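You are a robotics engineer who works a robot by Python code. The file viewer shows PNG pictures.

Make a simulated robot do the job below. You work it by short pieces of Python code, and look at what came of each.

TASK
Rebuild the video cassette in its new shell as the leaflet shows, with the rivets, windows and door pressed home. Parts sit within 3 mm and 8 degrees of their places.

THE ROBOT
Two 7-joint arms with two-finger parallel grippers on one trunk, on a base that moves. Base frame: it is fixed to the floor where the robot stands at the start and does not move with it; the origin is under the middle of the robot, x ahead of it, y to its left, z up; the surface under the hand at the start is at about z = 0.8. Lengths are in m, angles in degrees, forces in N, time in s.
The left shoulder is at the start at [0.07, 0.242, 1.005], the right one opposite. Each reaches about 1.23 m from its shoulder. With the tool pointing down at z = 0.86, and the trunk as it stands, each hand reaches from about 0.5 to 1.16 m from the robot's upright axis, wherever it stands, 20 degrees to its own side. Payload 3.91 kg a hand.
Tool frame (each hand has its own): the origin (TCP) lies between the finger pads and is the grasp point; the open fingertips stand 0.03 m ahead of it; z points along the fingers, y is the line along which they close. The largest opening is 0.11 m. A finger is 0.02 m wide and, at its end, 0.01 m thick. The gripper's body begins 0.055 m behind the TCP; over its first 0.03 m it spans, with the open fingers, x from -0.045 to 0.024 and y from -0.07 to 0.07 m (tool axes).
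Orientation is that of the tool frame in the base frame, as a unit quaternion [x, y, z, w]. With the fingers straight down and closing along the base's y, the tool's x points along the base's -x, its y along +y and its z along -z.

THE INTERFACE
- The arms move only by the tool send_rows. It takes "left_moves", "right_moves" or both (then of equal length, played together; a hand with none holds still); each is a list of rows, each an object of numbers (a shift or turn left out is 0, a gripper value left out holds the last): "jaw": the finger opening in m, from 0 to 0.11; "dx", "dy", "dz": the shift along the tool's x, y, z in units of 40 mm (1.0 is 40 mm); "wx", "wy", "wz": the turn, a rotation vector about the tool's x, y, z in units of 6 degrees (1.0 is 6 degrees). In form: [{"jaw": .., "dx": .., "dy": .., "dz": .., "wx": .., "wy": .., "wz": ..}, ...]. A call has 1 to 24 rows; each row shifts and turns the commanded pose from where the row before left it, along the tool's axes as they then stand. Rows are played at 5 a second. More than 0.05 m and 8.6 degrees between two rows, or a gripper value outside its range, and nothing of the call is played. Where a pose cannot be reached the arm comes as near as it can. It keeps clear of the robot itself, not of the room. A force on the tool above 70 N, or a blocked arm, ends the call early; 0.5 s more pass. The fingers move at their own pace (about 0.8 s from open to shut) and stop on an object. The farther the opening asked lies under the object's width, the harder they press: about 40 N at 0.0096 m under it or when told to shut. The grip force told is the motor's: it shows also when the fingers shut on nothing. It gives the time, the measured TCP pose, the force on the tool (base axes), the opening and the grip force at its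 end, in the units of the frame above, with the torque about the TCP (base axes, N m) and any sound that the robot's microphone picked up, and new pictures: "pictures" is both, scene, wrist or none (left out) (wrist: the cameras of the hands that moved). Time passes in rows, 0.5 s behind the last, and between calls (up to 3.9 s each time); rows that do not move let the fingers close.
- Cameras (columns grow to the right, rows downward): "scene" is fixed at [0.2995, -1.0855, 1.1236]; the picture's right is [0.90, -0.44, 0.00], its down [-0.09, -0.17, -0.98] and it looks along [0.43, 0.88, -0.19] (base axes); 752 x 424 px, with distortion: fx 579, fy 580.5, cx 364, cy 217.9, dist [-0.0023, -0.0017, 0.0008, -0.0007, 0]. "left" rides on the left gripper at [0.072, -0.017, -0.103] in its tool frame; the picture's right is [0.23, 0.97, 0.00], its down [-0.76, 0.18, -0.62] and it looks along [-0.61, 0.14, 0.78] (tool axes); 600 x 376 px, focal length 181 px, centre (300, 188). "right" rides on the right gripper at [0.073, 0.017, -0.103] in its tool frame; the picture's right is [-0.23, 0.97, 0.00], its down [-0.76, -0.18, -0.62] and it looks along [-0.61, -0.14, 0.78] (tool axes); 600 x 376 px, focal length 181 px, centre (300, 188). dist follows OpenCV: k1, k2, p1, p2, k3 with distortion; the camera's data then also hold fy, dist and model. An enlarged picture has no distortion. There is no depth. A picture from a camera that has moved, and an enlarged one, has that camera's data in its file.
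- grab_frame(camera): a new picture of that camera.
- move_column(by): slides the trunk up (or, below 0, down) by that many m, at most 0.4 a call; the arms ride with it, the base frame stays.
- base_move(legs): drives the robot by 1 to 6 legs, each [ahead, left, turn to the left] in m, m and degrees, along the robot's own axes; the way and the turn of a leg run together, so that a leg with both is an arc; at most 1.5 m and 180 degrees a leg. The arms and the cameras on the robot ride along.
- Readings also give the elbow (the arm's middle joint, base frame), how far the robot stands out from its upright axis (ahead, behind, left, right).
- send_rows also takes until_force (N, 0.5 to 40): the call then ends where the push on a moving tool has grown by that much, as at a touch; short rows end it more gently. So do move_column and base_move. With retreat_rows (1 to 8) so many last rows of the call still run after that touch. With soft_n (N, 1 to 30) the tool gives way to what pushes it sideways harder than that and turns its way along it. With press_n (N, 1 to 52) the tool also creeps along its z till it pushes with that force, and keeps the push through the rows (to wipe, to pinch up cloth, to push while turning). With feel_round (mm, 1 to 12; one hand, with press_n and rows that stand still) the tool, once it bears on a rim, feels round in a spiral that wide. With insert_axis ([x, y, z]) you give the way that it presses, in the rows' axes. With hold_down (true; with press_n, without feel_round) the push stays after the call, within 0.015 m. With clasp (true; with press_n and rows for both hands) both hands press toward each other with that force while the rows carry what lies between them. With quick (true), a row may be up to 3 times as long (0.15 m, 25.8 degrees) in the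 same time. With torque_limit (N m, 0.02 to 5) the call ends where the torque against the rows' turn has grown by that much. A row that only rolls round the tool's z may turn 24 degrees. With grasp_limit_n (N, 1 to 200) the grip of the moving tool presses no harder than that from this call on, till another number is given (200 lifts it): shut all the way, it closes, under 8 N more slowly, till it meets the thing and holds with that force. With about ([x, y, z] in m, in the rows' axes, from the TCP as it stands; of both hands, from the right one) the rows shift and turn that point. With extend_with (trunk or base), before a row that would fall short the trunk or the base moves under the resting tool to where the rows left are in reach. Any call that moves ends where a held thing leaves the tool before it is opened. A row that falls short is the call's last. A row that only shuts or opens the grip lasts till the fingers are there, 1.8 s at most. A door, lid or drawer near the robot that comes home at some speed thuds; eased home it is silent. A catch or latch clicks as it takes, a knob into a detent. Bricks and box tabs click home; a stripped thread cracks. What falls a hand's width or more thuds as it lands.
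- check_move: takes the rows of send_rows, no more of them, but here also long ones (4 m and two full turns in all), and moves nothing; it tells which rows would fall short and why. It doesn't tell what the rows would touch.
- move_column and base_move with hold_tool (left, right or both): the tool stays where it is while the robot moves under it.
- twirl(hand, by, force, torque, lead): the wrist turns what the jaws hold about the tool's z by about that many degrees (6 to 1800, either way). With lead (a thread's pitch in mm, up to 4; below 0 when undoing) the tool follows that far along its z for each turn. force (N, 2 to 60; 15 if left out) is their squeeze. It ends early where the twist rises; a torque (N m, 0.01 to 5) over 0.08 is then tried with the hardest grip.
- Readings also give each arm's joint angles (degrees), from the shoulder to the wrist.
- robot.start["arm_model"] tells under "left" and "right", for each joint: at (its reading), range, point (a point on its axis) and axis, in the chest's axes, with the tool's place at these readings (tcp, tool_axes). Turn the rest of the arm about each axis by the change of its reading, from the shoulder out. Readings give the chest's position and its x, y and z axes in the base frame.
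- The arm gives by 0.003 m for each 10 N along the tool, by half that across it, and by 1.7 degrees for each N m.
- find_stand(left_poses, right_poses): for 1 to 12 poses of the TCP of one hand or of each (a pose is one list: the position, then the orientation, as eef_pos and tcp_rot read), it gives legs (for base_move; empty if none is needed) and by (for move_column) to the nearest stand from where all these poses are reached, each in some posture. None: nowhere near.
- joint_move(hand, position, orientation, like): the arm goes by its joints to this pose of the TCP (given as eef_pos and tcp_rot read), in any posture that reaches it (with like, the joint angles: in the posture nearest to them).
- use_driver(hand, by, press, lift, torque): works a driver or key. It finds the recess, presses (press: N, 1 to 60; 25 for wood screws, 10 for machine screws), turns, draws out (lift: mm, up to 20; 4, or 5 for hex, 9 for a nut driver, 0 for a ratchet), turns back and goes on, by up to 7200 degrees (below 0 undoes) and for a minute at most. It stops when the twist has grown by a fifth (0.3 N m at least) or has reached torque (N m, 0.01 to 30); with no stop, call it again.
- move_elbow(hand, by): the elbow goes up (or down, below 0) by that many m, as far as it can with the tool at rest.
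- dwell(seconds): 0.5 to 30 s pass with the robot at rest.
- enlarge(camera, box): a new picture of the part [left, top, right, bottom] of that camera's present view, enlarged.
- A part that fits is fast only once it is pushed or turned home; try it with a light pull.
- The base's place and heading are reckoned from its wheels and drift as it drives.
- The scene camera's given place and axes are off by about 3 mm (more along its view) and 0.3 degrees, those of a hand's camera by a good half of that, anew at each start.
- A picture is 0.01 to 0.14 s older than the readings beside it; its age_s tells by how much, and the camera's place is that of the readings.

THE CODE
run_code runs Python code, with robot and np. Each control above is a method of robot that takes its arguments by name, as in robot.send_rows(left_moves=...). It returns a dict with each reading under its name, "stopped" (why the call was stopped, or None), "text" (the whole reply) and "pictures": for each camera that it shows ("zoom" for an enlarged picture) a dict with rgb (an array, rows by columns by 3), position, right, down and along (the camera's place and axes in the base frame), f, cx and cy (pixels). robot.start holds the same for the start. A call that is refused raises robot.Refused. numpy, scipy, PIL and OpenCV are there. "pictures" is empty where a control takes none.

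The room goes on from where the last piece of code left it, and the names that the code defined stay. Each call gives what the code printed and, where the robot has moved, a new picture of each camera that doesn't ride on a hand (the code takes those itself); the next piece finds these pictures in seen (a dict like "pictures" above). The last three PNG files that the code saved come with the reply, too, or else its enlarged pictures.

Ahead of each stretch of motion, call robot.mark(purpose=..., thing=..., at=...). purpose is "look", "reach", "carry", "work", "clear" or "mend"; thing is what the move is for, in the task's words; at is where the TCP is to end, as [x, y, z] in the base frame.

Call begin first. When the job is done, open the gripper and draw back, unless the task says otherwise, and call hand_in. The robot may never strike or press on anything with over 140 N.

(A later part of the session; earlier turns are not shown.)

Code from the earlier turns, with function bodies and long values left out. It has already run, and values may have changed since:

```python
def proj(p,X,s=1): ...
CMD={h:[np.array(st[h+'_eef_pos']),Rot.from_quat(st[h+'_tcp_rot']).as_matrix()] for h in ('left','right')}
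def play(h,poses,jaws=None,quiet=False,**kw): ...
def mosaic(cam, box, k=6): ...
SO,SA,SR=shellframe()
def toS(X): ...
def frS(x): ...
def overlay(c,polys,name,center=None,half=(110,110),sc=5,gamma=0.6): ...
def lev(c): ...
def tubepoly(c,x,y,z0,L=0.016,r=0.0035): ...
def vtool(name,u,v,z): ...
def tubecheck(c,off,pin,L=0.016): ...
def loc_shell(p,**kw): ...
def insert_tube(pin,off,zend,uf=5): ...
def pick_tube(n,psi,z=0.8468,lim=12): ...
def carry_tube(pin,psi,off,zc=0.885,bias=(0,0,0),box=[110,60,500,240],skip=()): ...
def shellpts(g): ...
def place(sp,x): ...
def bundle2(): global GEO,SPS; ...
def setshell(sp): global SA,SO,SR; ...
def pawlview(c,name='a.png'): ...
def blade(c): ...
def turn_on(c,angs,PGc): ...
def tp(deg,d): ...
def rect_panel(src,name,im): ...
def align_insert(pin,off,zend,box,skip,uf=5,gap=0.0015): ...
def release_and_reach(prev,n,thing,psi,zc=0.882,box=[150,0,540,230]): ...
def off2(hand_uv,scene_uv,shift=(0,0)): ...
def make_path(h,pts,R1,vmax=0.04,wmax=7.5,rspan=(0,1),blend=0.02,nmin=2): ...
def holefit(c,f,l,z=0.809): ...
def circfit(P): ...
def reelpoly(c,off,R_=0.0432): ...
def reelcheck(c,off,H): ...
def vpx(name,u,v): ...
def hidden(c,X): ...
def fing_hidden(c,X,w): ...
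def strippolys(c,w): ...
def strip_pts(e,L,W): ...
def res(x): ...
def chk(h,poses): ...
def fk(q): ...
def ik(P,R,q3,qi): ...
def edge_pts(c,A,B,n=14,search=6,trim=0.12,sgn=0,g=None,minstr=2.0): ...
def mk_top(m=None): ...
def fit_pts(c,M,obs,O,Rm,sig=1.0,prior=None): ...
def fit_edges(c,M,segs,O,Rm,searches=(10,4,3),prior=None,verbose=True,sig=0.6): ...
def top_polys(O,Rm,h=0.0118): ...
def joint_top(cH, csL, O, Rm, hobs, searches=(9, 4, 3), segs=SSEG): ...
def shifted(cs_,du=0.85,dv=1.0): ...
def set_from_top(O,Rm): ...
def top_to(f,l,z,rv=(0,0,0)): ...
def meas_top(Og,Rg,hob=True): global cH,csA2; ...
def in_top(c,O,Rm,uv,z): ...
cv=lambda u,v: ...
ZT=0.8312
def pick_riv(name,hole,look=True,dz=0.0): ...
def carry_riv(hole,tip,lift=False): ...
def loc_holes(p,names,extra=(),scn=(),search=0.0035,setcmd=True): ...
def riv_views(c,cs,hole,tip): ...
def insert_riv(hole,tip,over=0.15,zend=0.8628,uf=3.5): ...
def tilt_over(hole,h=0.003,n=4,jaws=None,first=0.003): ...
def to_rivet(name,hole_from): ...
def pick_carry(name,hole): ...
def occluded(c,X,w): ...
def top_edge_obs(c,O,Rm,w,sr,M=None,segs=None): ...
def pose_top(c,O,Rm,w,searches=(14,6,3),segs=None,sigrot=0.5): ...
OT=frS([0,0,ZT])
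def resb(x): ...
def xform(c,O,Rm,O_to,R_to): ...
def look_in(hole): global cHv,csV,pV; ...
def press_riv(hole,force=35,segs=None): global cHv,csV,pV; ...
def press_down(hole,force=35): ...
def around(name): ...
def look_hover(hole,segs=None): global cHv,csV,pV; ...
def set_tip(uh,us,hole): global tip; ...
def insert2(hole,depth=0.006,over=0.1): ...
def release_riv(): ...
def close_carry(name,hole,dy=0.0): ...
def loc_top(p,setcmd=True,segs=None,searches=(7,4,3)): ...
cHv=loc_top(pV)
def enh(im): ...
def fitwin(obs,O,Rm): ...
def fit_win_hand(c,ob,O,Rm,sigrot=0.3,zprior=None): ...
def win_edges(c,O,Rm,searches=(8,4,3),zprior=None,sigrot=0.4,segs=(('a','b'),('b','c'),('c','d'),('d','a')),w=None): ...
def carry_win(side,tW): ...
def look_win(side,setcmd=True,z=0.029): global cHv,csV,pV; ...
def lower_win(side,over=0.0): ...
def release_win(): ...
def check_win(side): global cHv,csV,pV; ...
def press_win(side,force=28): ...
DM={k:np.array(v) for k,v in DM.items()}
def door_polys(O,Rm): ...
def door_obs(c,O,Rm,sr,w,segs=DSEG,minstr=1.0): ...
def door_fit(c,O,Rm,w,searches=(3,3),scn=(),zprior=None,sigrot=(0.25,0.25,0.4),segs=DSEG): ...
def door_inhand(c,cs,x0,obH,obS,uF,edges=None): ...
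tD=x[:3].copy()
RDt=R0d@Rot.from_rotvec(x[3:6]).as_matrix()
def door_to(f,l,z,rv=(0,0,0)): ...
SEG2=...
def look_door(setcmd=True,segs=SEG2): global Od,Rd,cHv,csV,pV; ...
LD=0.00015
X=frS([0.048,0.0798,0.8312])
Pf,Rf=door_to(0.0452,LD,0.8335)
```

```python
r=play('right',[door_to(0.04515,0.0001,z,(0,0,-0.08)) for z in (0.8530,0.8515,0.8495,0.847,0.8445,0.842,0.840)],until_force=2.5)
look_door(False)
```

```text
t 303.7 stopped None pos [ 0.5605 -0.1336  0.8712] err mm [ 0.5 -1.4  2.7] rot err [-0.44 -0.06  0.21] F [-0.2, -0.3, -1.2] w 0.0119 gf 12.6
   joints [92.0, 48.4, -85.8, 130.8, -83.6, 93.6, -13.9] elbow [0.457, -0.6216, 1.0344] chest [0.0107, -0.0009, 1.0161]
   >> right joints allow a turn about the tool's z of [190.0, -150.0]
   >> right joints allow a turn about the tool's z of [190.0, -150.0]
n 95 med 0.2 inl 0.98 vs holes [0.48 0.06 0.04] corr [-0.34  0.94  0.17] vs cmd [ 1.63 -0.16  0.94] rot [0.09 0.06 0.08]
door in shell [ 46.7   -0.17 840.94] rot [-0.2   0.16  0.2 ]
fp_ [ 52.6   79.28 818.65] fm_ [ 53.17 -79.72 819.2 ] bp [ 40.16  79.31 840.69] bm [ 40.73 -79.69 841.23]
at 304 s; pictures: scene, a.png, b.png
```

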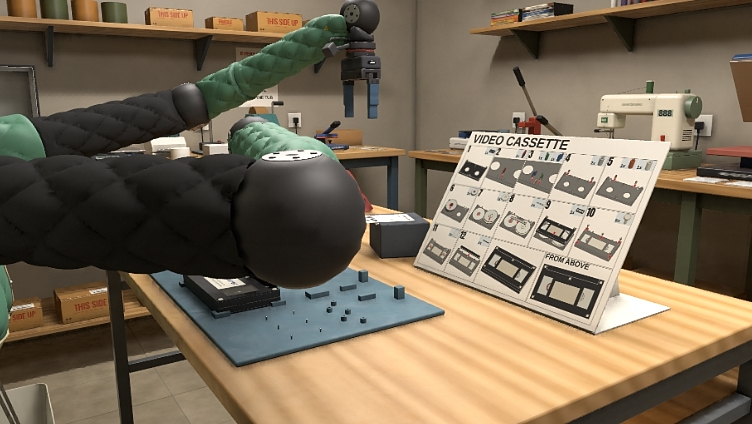

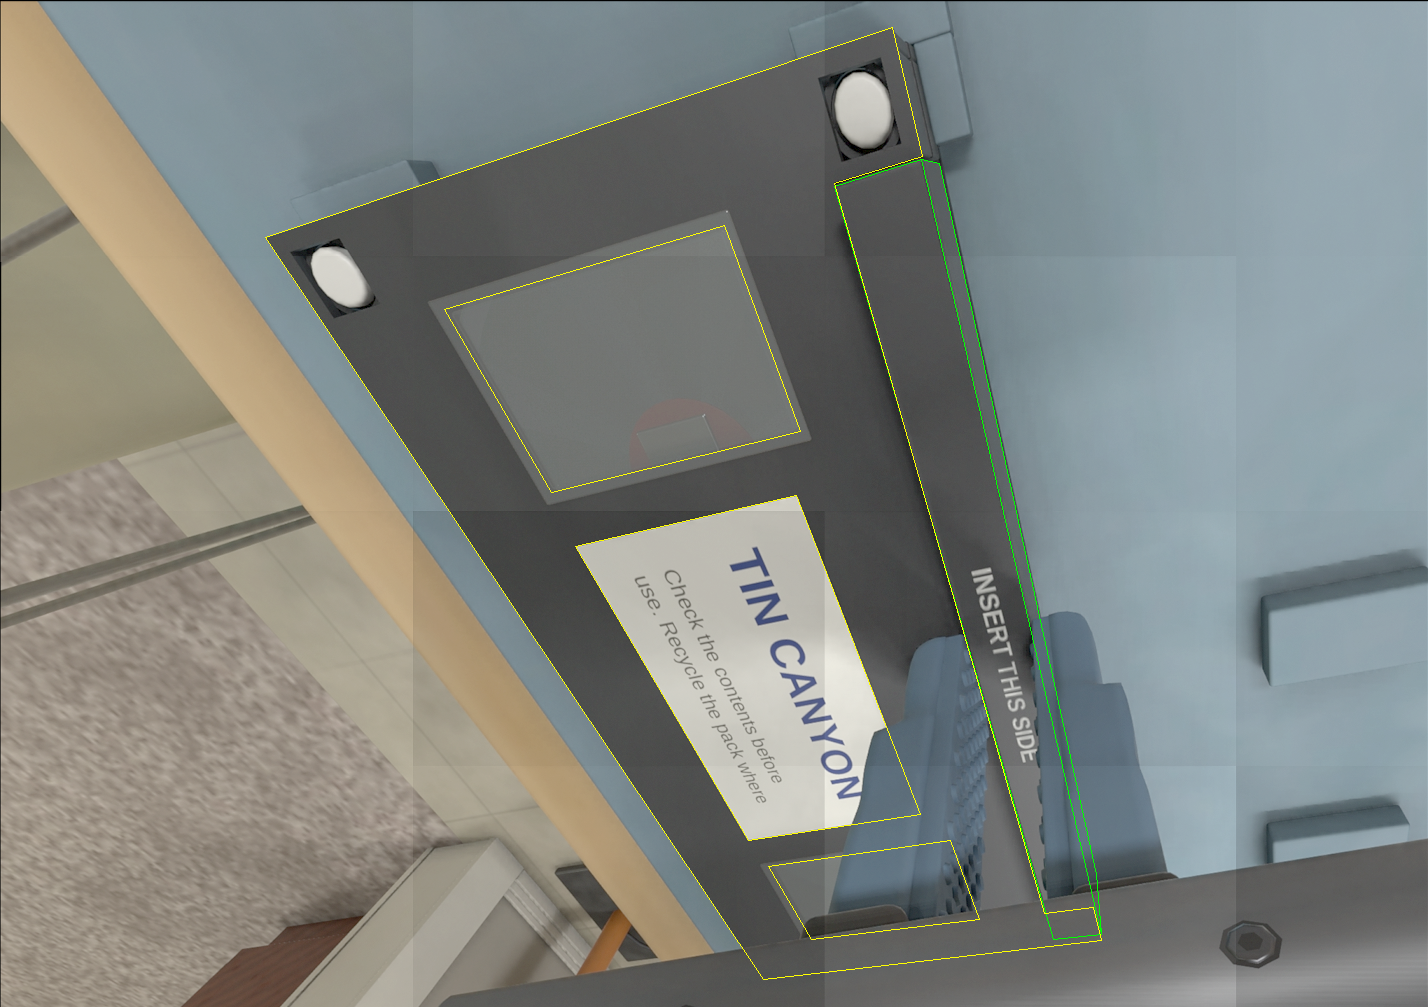

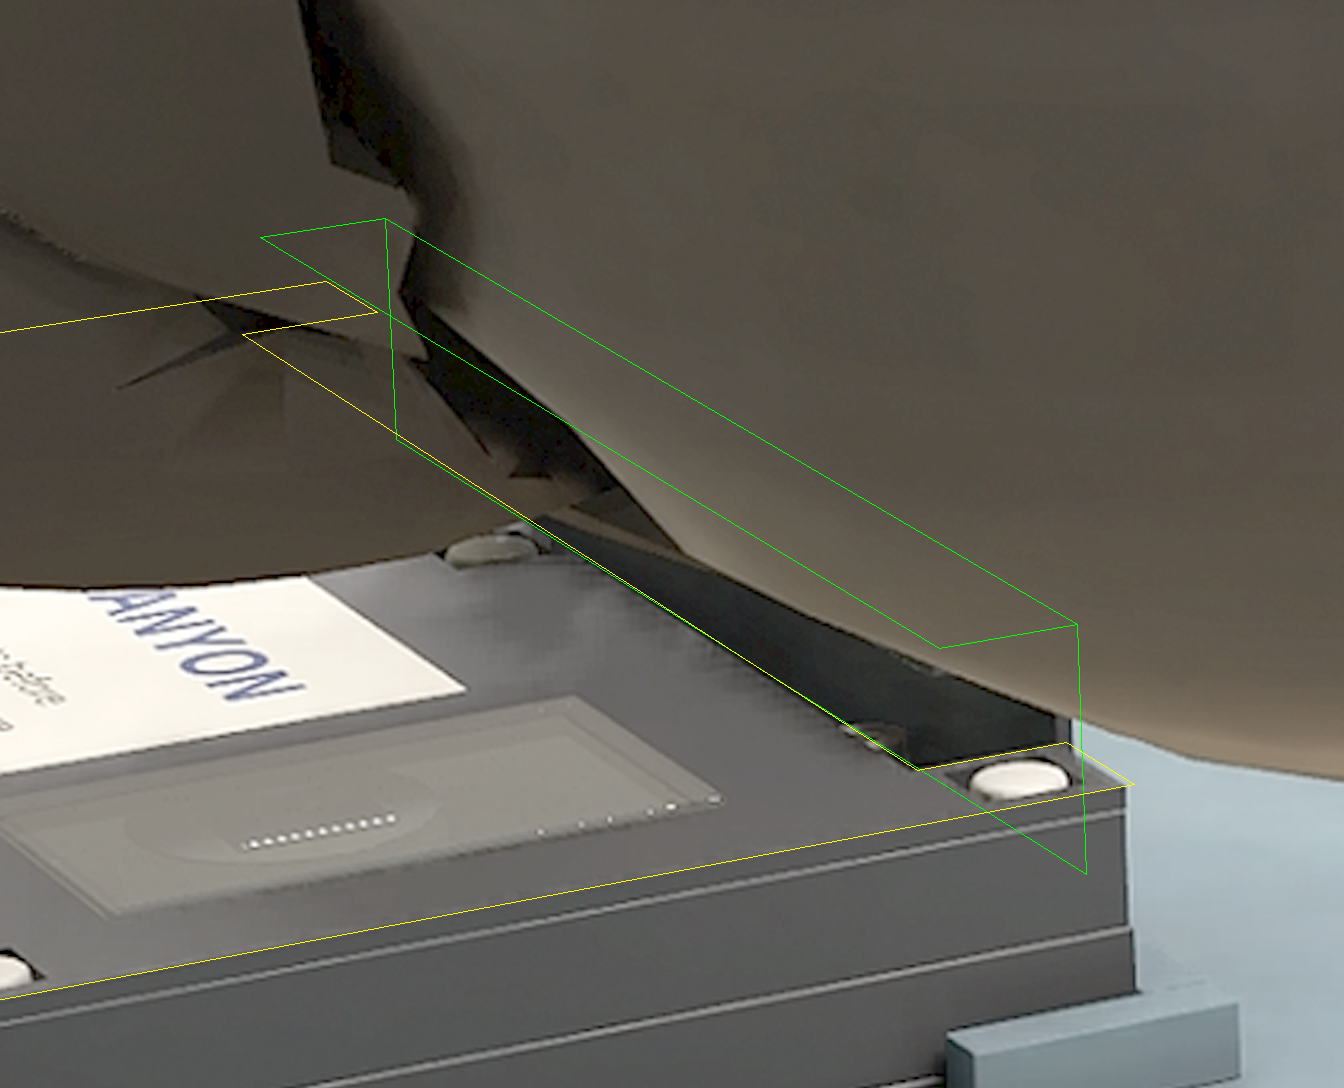

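```python
CMD['right']=[cHv['P'].copy(),cHv['R'].copy()] if 'P' in cHv else None
print(cHv.keys(), CMD['right'])
r=play('right',[door_to(f,0.0,z,(-0.08,0.06,0.08)) for f,z in ((0.0460,0.8402),(0.04555,0.8390),(0.0455,0.8375),(0.0455,0.8365))],until_force=2.5)
look_door(False)
```

```text
dict_keys(['position', 'right', 'down', 'along', 'f', 'cx', 'cy', 'age_s', 'rgb', 'tool', 'cam', 'P', 'R', 'g', 'inl']) [array([ 0.5617, -0.1322,  0.8694]), array([[-0.1156,  0.9924, -0.0418],
       [ 0.9932,  0.1159,  0.0059],
       [ 0.0107, -0.0409, -0.9991]])]
t 304.9 stopped None pos [ 0.5582 -0.1317  0.8668] err mm [-2.2  0.5  1.8] rot err [-0.34 -0.27 -0.11] F [-0.2, 0.0, 0.1] w 0.0119 gf 12.7
   joints [91.7, 48.3, -85.9, 131.1, -84.1, 93.4, -13.3] elbow [0.4556, -0.622, 1.0323] chest [0.0107, -0.001, 1.0161]
   >> right joints allow a turn about the tool's z of [180.0, -150.0]
   >> right joints allow a turn about the tool's z of [180.0, -150.0]
n 92 med 0.23 inl 0.97 vs holes [ 0.52 -0.05 -0.17] corr [ 0.5   0.86 -0.31] vs cmd [-0.56  0.59  0.78] rot [ 0.06  0.12 -0.03]
door in shell [ 44.98   0.52 837.28] rot [-0.23 -0.03 -0.11]
fp_ [ 51.4   79.91 814.96] fm_ [ 51.09 -79.08 815.61] bp [ 38.89  80.03 836.96] bm [ 38.57 -78.97 837.6 ]
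at 305 s; pictures: scene, a.png, b.png
```

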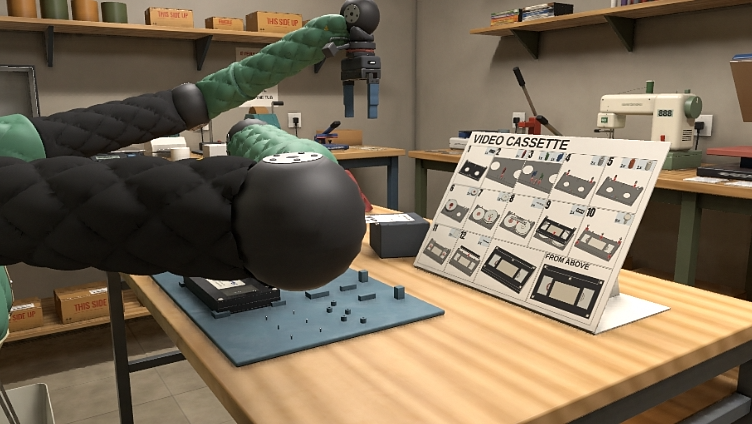

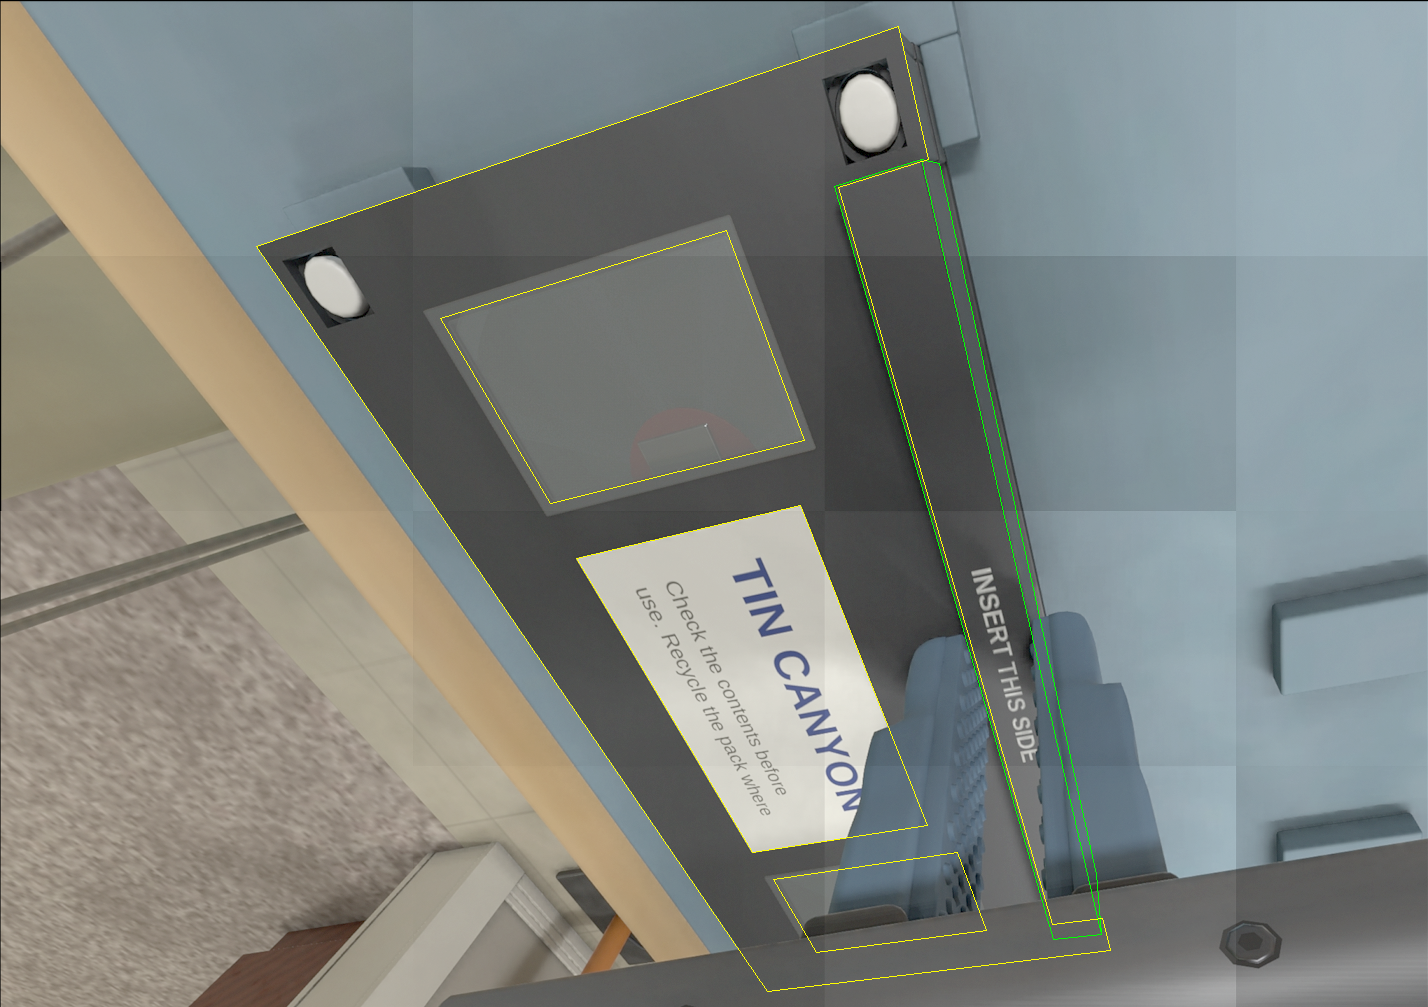

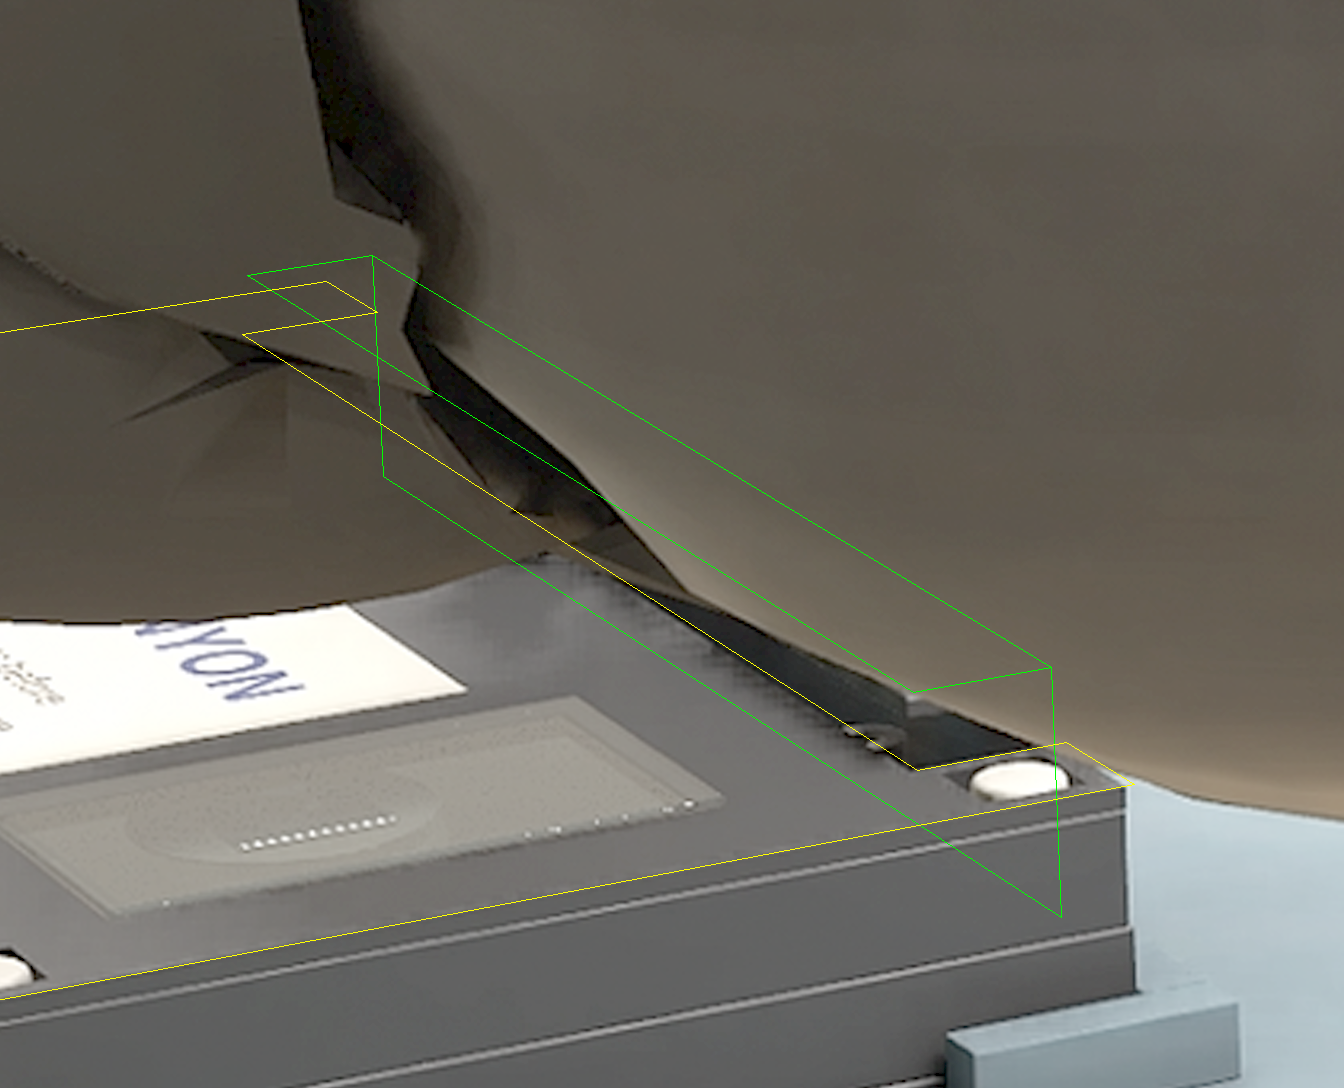

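```python
q=top_polys(OT,SR)[0][0]
print((np.array([toS(x) for x in q])*1000).round(2))
print({k:(np.array(v)*1000).round(2) for k,v in DM.items()})
def hz(X,half=22,fn='c.png'):
    pass
z=robot.enlarge(camera='right',box=[245,15,315,70])['pictures']['zoom']
from PIL import Image
im=z['rgb'].astype(float)/255
Image.fromarray((np.clip(im,0,1)**0.55*255).astype(np.uint8)).resize((z['rgb'].shape[1]*2,z['rgb'].shape[0]*2),Image.LANCZOS).save('c.png')
```

```text
[[ 51.68 -93.75 831.2 ]
 [-51.69 -93.75 831.2 ]
 [-51.69  93.75 831.2 ]
 [ 51.68  93.75 831.2 ]
 [ 51.68  80.12 831.2 ]
 [ 38.14  80.12 831.2 ]
 [ 38.14 -80.12 831.2 ]
 [ 51.68 -80.12 831.2 ]
 [ 51.68 -93.75 831.2 ]]
{'bp': array([-6.25, 79.5 ,  0.  ]), 'fp': array([ 6.25, 79.5 ,  0.  ]), 'bm': array([ -6.25, -79.5 ,   0.  ]), 'fm': array([  6.25, -79.5 ,   0.  ]), 'fp_': array([  6.25,  79.5 , -22.  ]), 'fm_': array([  6.25, -79.5 , -22.  ]), 'ip_': array([  4.95,  79.5 , -22.  ]), 'im_': array([  4.95, -79.5 , -22.  ])}
at 305 s; pictures: c.png
```

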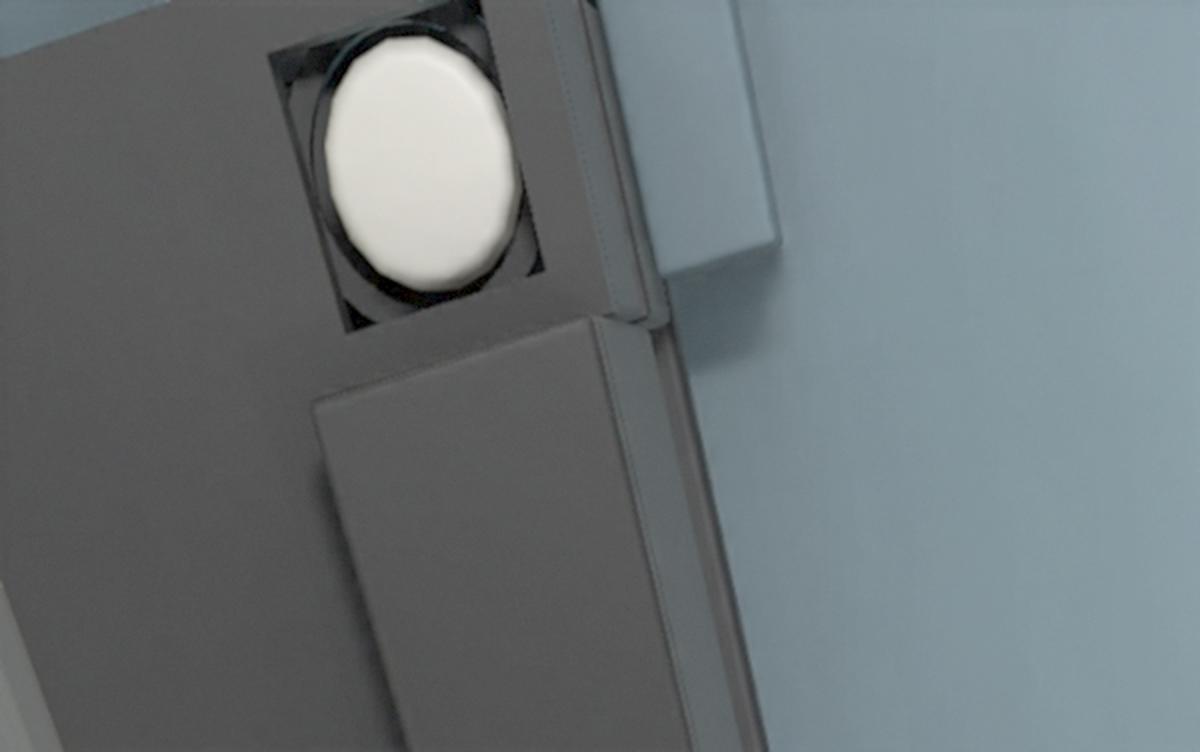

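```python
r=play('right',[door_to(0.0456,-0.0002,z,(-0.08,0.06,0.08)) for z in (0.8355,0.8345,0.8335,0.8327,0.832,0.8313,0.8306)],until_force=3.0)
print(r.get('heard'))
look_door(False)
z=robot.enlarge(camera='right',box=[245,15,315,70])['pictures']['zoom']
im=z['rgb'].astype(float)/255
Image.fromarray((np.clip(im,0,1)**0.55*255).astype(np.uint8)).resize((z['rgb'].shape[1]*2,z['rgb'].shape[0]*2),Image.LANCZOS).save('c.png')
```

```text
t 306.5 stopped stopped in row 5 (right hand): the force on the tool changed by as much as was asked; the commanded pose now lies on the row's line, as far along as the tool got pos [ 0.5585 -0.134   0.8619] err mm [0. 0. 0.] rot err [-0.34 -0.27 -0.11] F [-0.2, 0.9, 1.7] w 0.0119 gf 12.4
   joints [91.3, 48.5, -86.1, 131.2, -84.5, 93.3, -13.4] elbow [0.4549, -0.6236, 1.0292] chest [0.0107, -0.0009, 1.016]
   >> right joints allow a turn about the tool's z of [180.0, -150.0]
   >> right joints allow a turn about the tool's z of [180.0, -150.0]
None
n 91 med 0.19 inl 1.0 vs holes [0.48 0.01 0.14] corr [-0.28  0.71  0.88] vs cmd [ 1.26  1.36 -0.04] rot [ 0.07  0.14 -0.04]
door in shell [ 44.71  -0.25 833.36] rot [-0.2  -0.   -0.11]
fp_ [ 51.11  79.16 811.09] fm_ [ 50.81 -79.84 811.64] bp [ 38.61  79.26 833.09] bm [ 38.31 -79.74 833.64]
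at 306 s; pictures: scene, a.png, b.png, c.png
```

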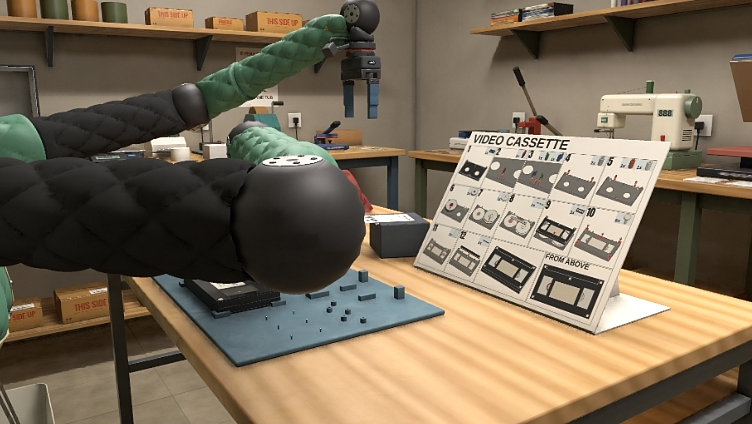

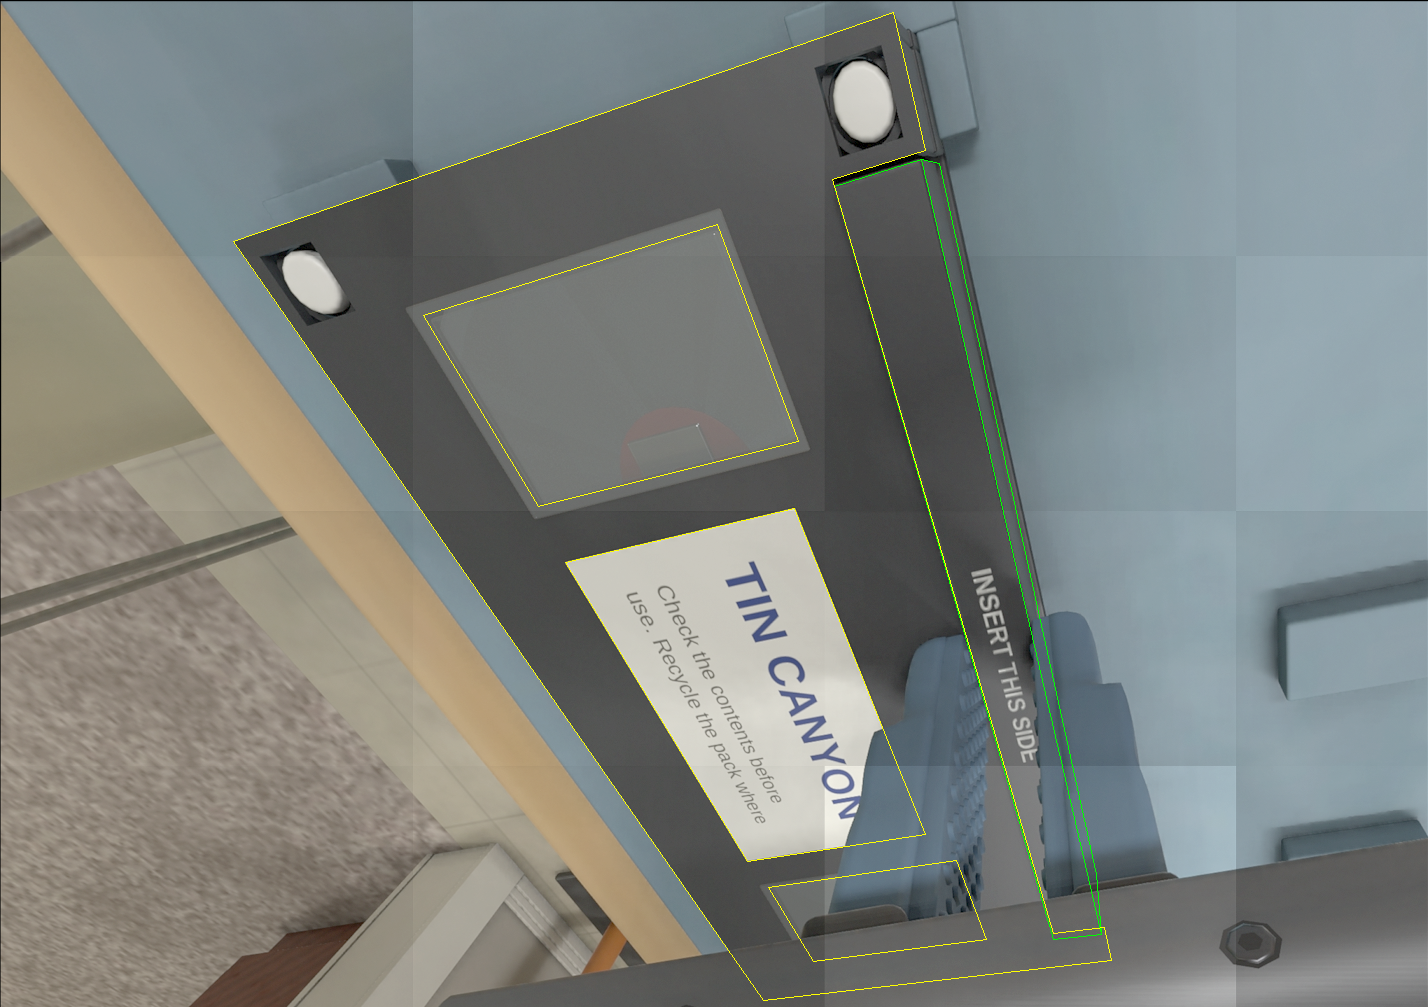

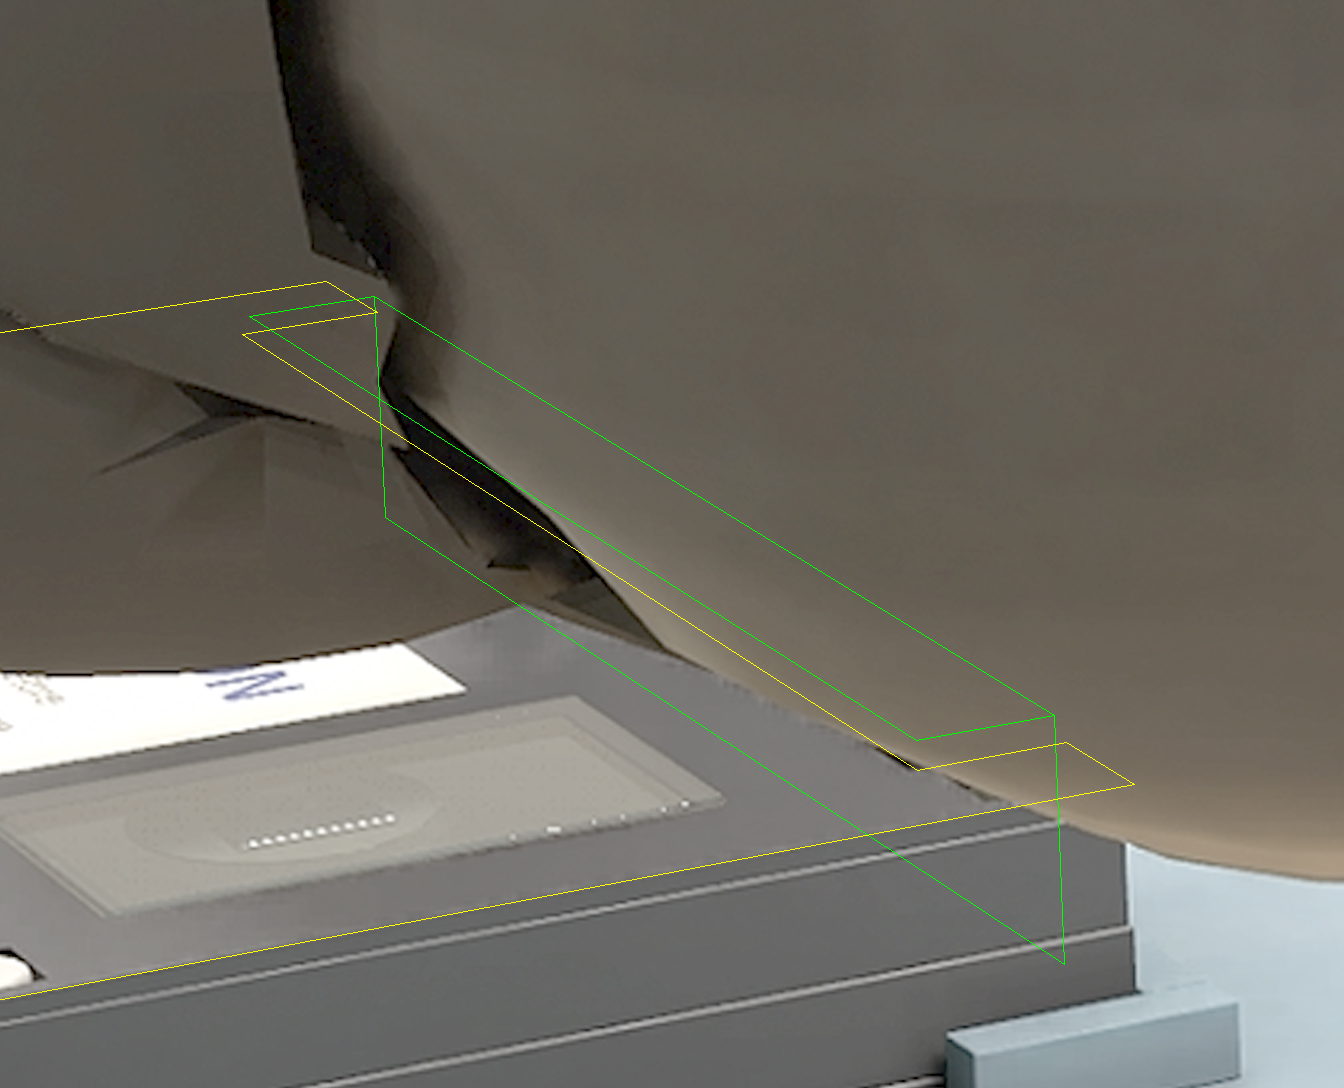

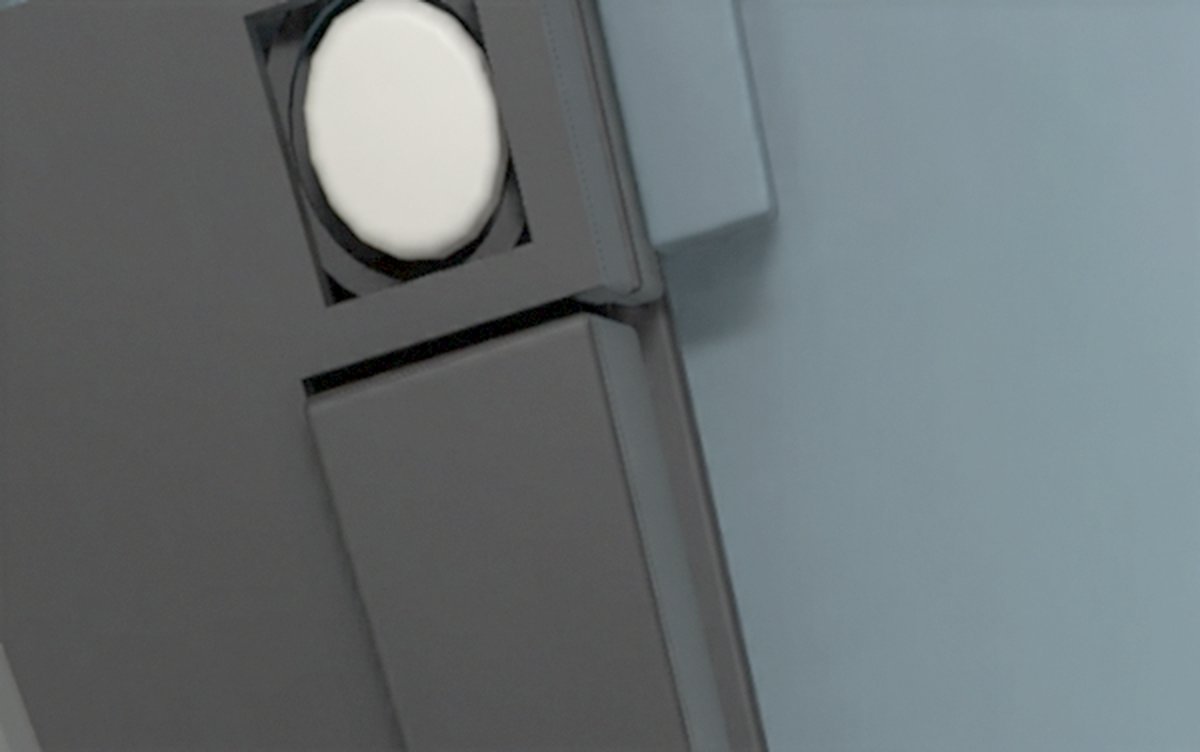

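```python
CMD['right']=[cHv['P'].copy(),cHv['R'].copy()]
P0,R0=CMD['right'][0].copy(),CMD['right'][1].copy()
robot.mark(purpose='clear',thing='door',at=(P0+[0,0,0.008]).round(4).tolist())
r=play('right',[(P0+[0,0,0.0003],R0)]*3+[(P0+[0,0,0.004],R0),(P0+[0,0,0.008],R0)],[0.018]*5,grasp_limit_n=200)
print(r.get('heard'))
pV=mosaic('right',(60,0,400,240));cHv=loc_top(pV,segs=SEG2,setcmd=True)
Od=frS([0.0450,0,ZT]);Rd=SR
overlay(cHv,door_polys(Od,Rd),'a.png',center=(1020,720),half=(1020,720),sc=0.7,gamma=0.55)
def zo(box,fn,g=0.55):
    z=robot.enlarge(camera='right',box=list(box))['pictures']['zoom']
    im=z['rgb'].astype(float)/255
    Image.fromarray((np.clip(im,0,1)**g*255).astype(np.uint8)).resize((z['rgb'].shape[1]*2,z['rgb'].shape[0]*2),Image.LANCZOS).save(fn)
zo((245,15,315,70),'b.png');zo((270,150,350,230),'c.png')
```

```text
t 308.0 stopped None pos [ 0.5601 -0.1334  0.8719] err mm [ 0.5 -0.9  2. ] rot err [-0.16 -0.11 -0.01] F [-0.1, -0.9, 0.8] w 0.0178 gf 0.1
   joints [91.8, 48.5, -85.5, 131.0, -83.7, 93.7, -13.5] elbow [0.4548, -0.6215, 1.0335] chest [0.0107, -0.0009, 1.0161]
   >> right joints allow a turn about the tool's z of [180.0, -150.0]
   >> right joints allow a turn about the tool's z of [180.0, -150.0]
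None
n 90 med 0.18 inl 1.0 vs holes [ 0.6  -0.06 -0.31] corr [ 0.81  0.18 -0.07] vs cmd [ 0.63 -0.47  0.21] rot [ 0.16  0.17 -0.  ]
at 308 s; pictures: scene, a.png, b.png, c.png
```

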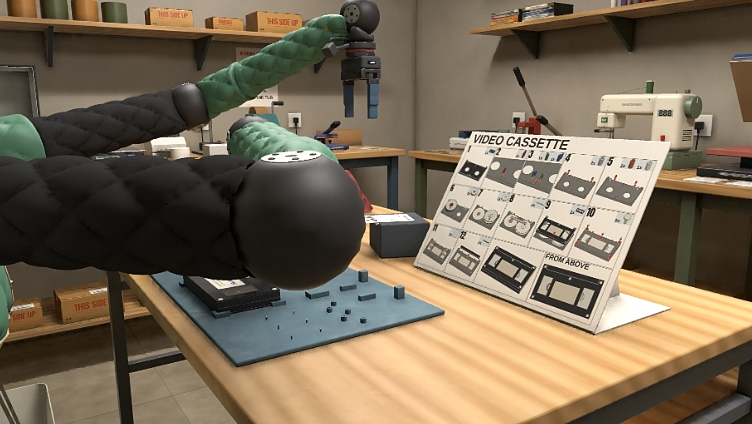

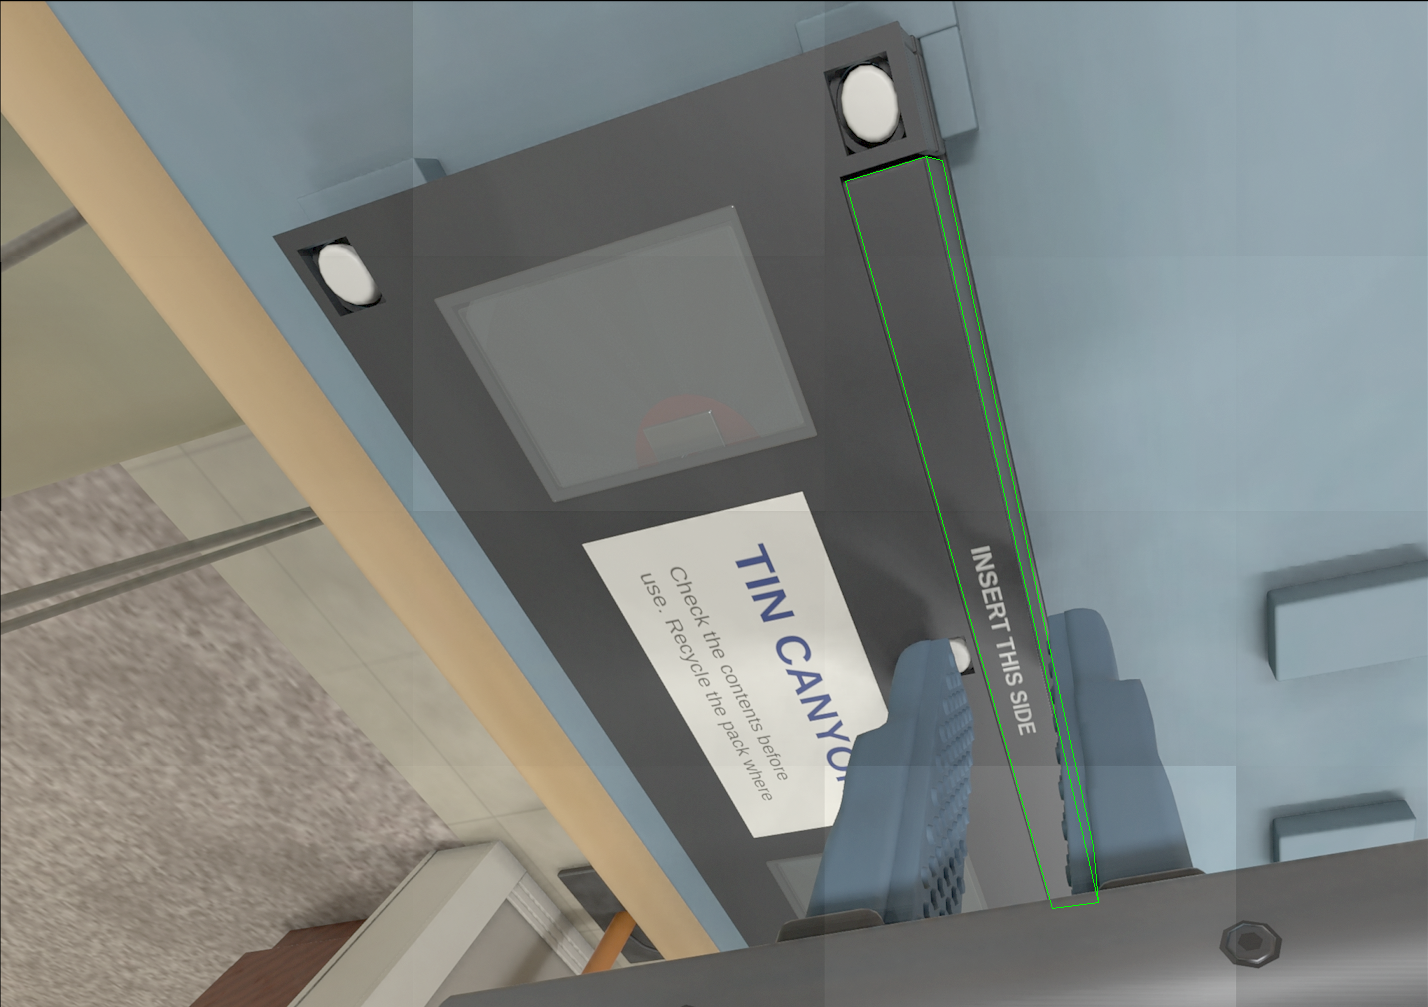

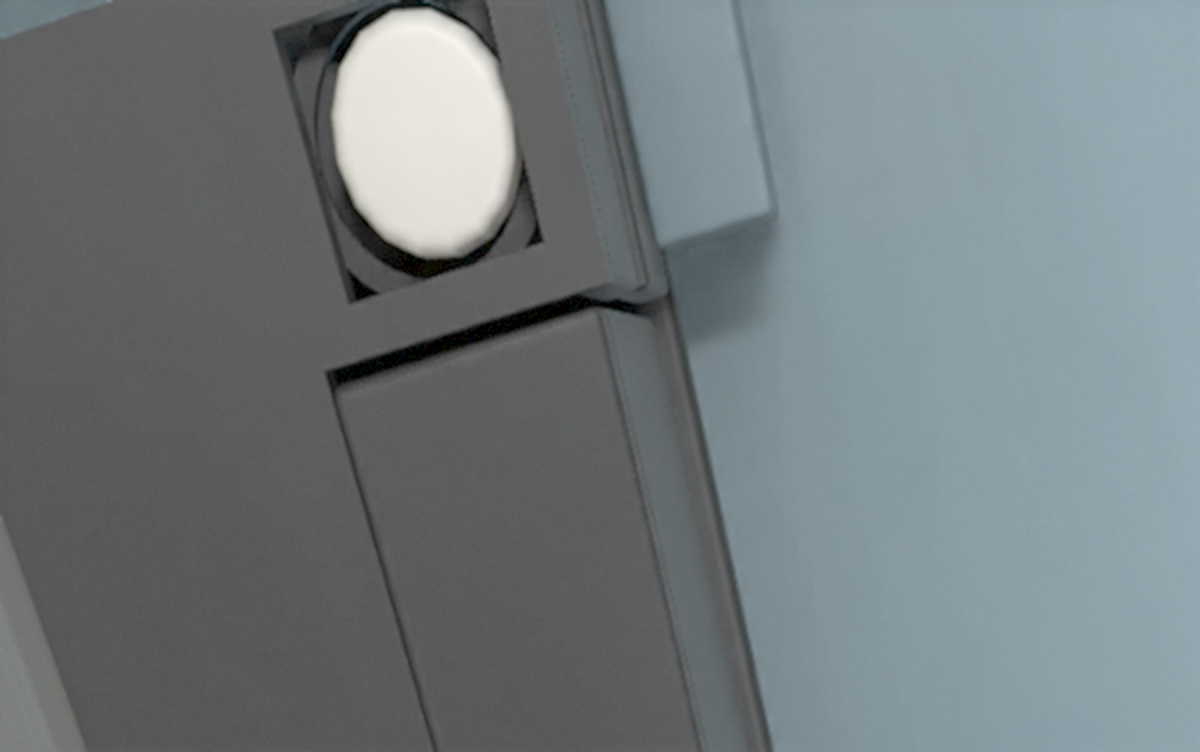

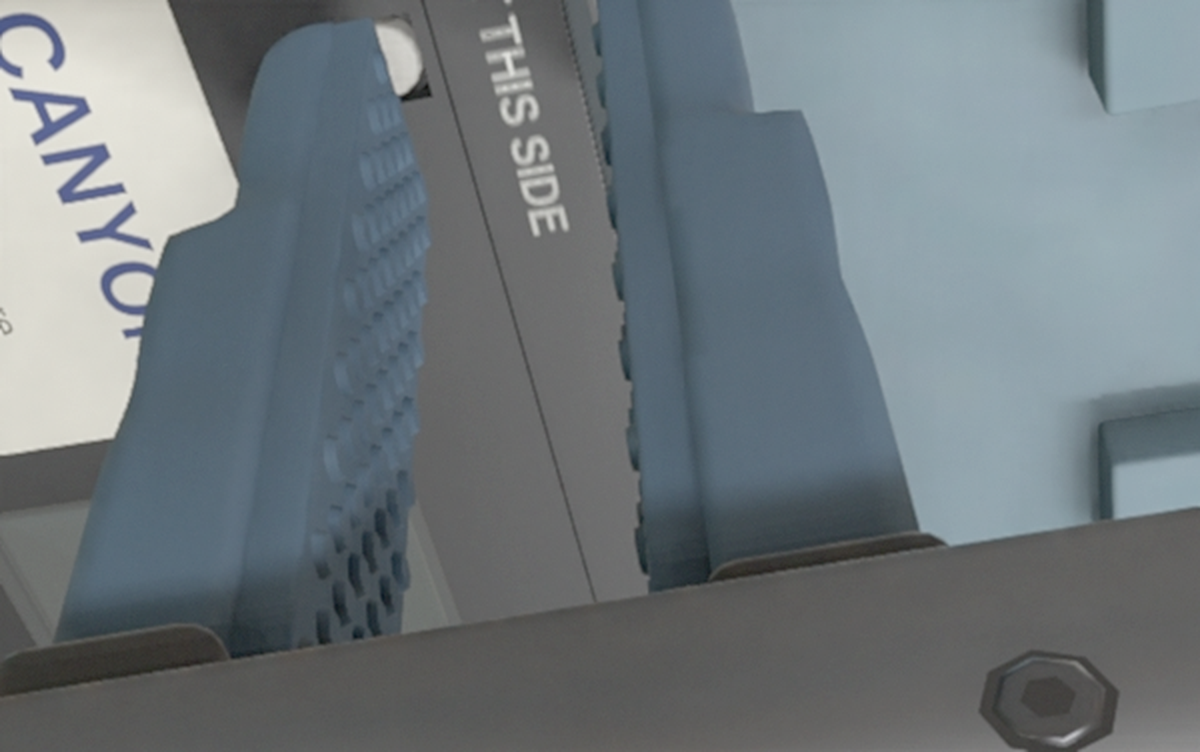

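```python
R0=CMD['right'][1].copy()
tip=frS([0.0500,0.0,ZT])
Pt=tip-R0[:,2]*0.031
print(Pt,CMD['right'][0])
robot.mark(purpose='work',thing='door',at=Pt.round(4).tolist())
P0=CMD['right'][0].copy()
play('right',[((P0+Pt+[0,0,0.005])/2,R0),(Pt+[0,0,0.0045],R0),(Pt+[0,0,0.003],R0)],[0.0]*3,quiet=True)
r=play('right',[(Pt+[0,0,z],R0) for z in(0.0005,-0.002,-0.0045,-0.007,-0.0095,-0.0115,-0.0135,-0.015,-0.016)],until_force=30)
print('heard',r.get('heard'))
print(r['text'])
zo((245,15,315,70),'b.png');zo((270,130,350,210),'c.png')
```

```text
[ 0.565  -0.1323  0.8622] [ 0.5603 -0.1329  0.8701]
t 311.0 stopped stopped in row 8 (right hand): the force on the tool changed by as much as was asked; the commanded pose now lies on the row's line, as far along as the tool got pos [ 0.5641 -0.1324  0.8625] err mm [0. 0. 0.] rot err [-0.24 -0.72  0.08] F [2.4, -0.1, 3.5] w 0.0 gf 30.7
   joints [91.0, 48.4, -85.6, 130.6, -85.1, 93.5, -13.9] elbow [0.4566, -0.6205, 1.0282] chest [0.0107, -0.0008, 1.0158]
   >> right joints allow a turn about the tool's z of [180.0, -150.0]
   >> heard snap
   >> right joints allow a turn about the tool's z of [180.0, -150.0]
heard snap
time: 311.0
left_eef_pos: [0.8878, 0.1196, 1.1206]
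left_tcp_rot: [0.0, 1.0, 0.002, 0.0]
left_ft_force: [-0.1, 0.3, -0.4]
left_wrist_torque: [0.01, 0.01, -0.02]
left_grip_width: 0.11
left_gripper_force: 0.1
left_joint angles: [101.0, 26.7, -73.6, 75.6, -85.8, 112.7, -128.9]
left_elbow: [0.555, 0.4525, 1.1241]
right_eef_pos: [0.5641, -0.1324, 0.8625]
right_tcp_rot: [0.666, 0.745, -0.008, -0.011]
right_ft_force: [2.4, -0.1, 3.5]
right_wrist_torque: [0.0, -0.08, 0.0]
right_grip_width: 0.0
right_gripper_force: 30.7
right_joint angles: [91.0, 48.4, -85.6, 130.6, -85.1, 93.5, -13.9]
right_elbow: [0.4566, -0.6205, 1.0282]
right joints allow a turn about the tool's z of: [180.0, -150.0]
trunk travel left (down, up): [-0.463, 0.477]
robot x, y, heading: [0.0011, -0.0006, -0.2]
stands out: [0.952, 0.27, 0.548, 0.704]
chest position: [0.0107, -0.0008, 1.0158]
chest axes: [[0.9999, 0.0001, -0.0103], [-0.0001, 1.0, 0.0008], [0.0103, -0.0008, 0.9999]]
heard: snap
stopped in row 8 (right hand): the force on the tool changed by as much as was asked; the commanded pose now lies on the row's line, as far along as the tool got
at 311 s; pictures: scene, b.png, c.png
```

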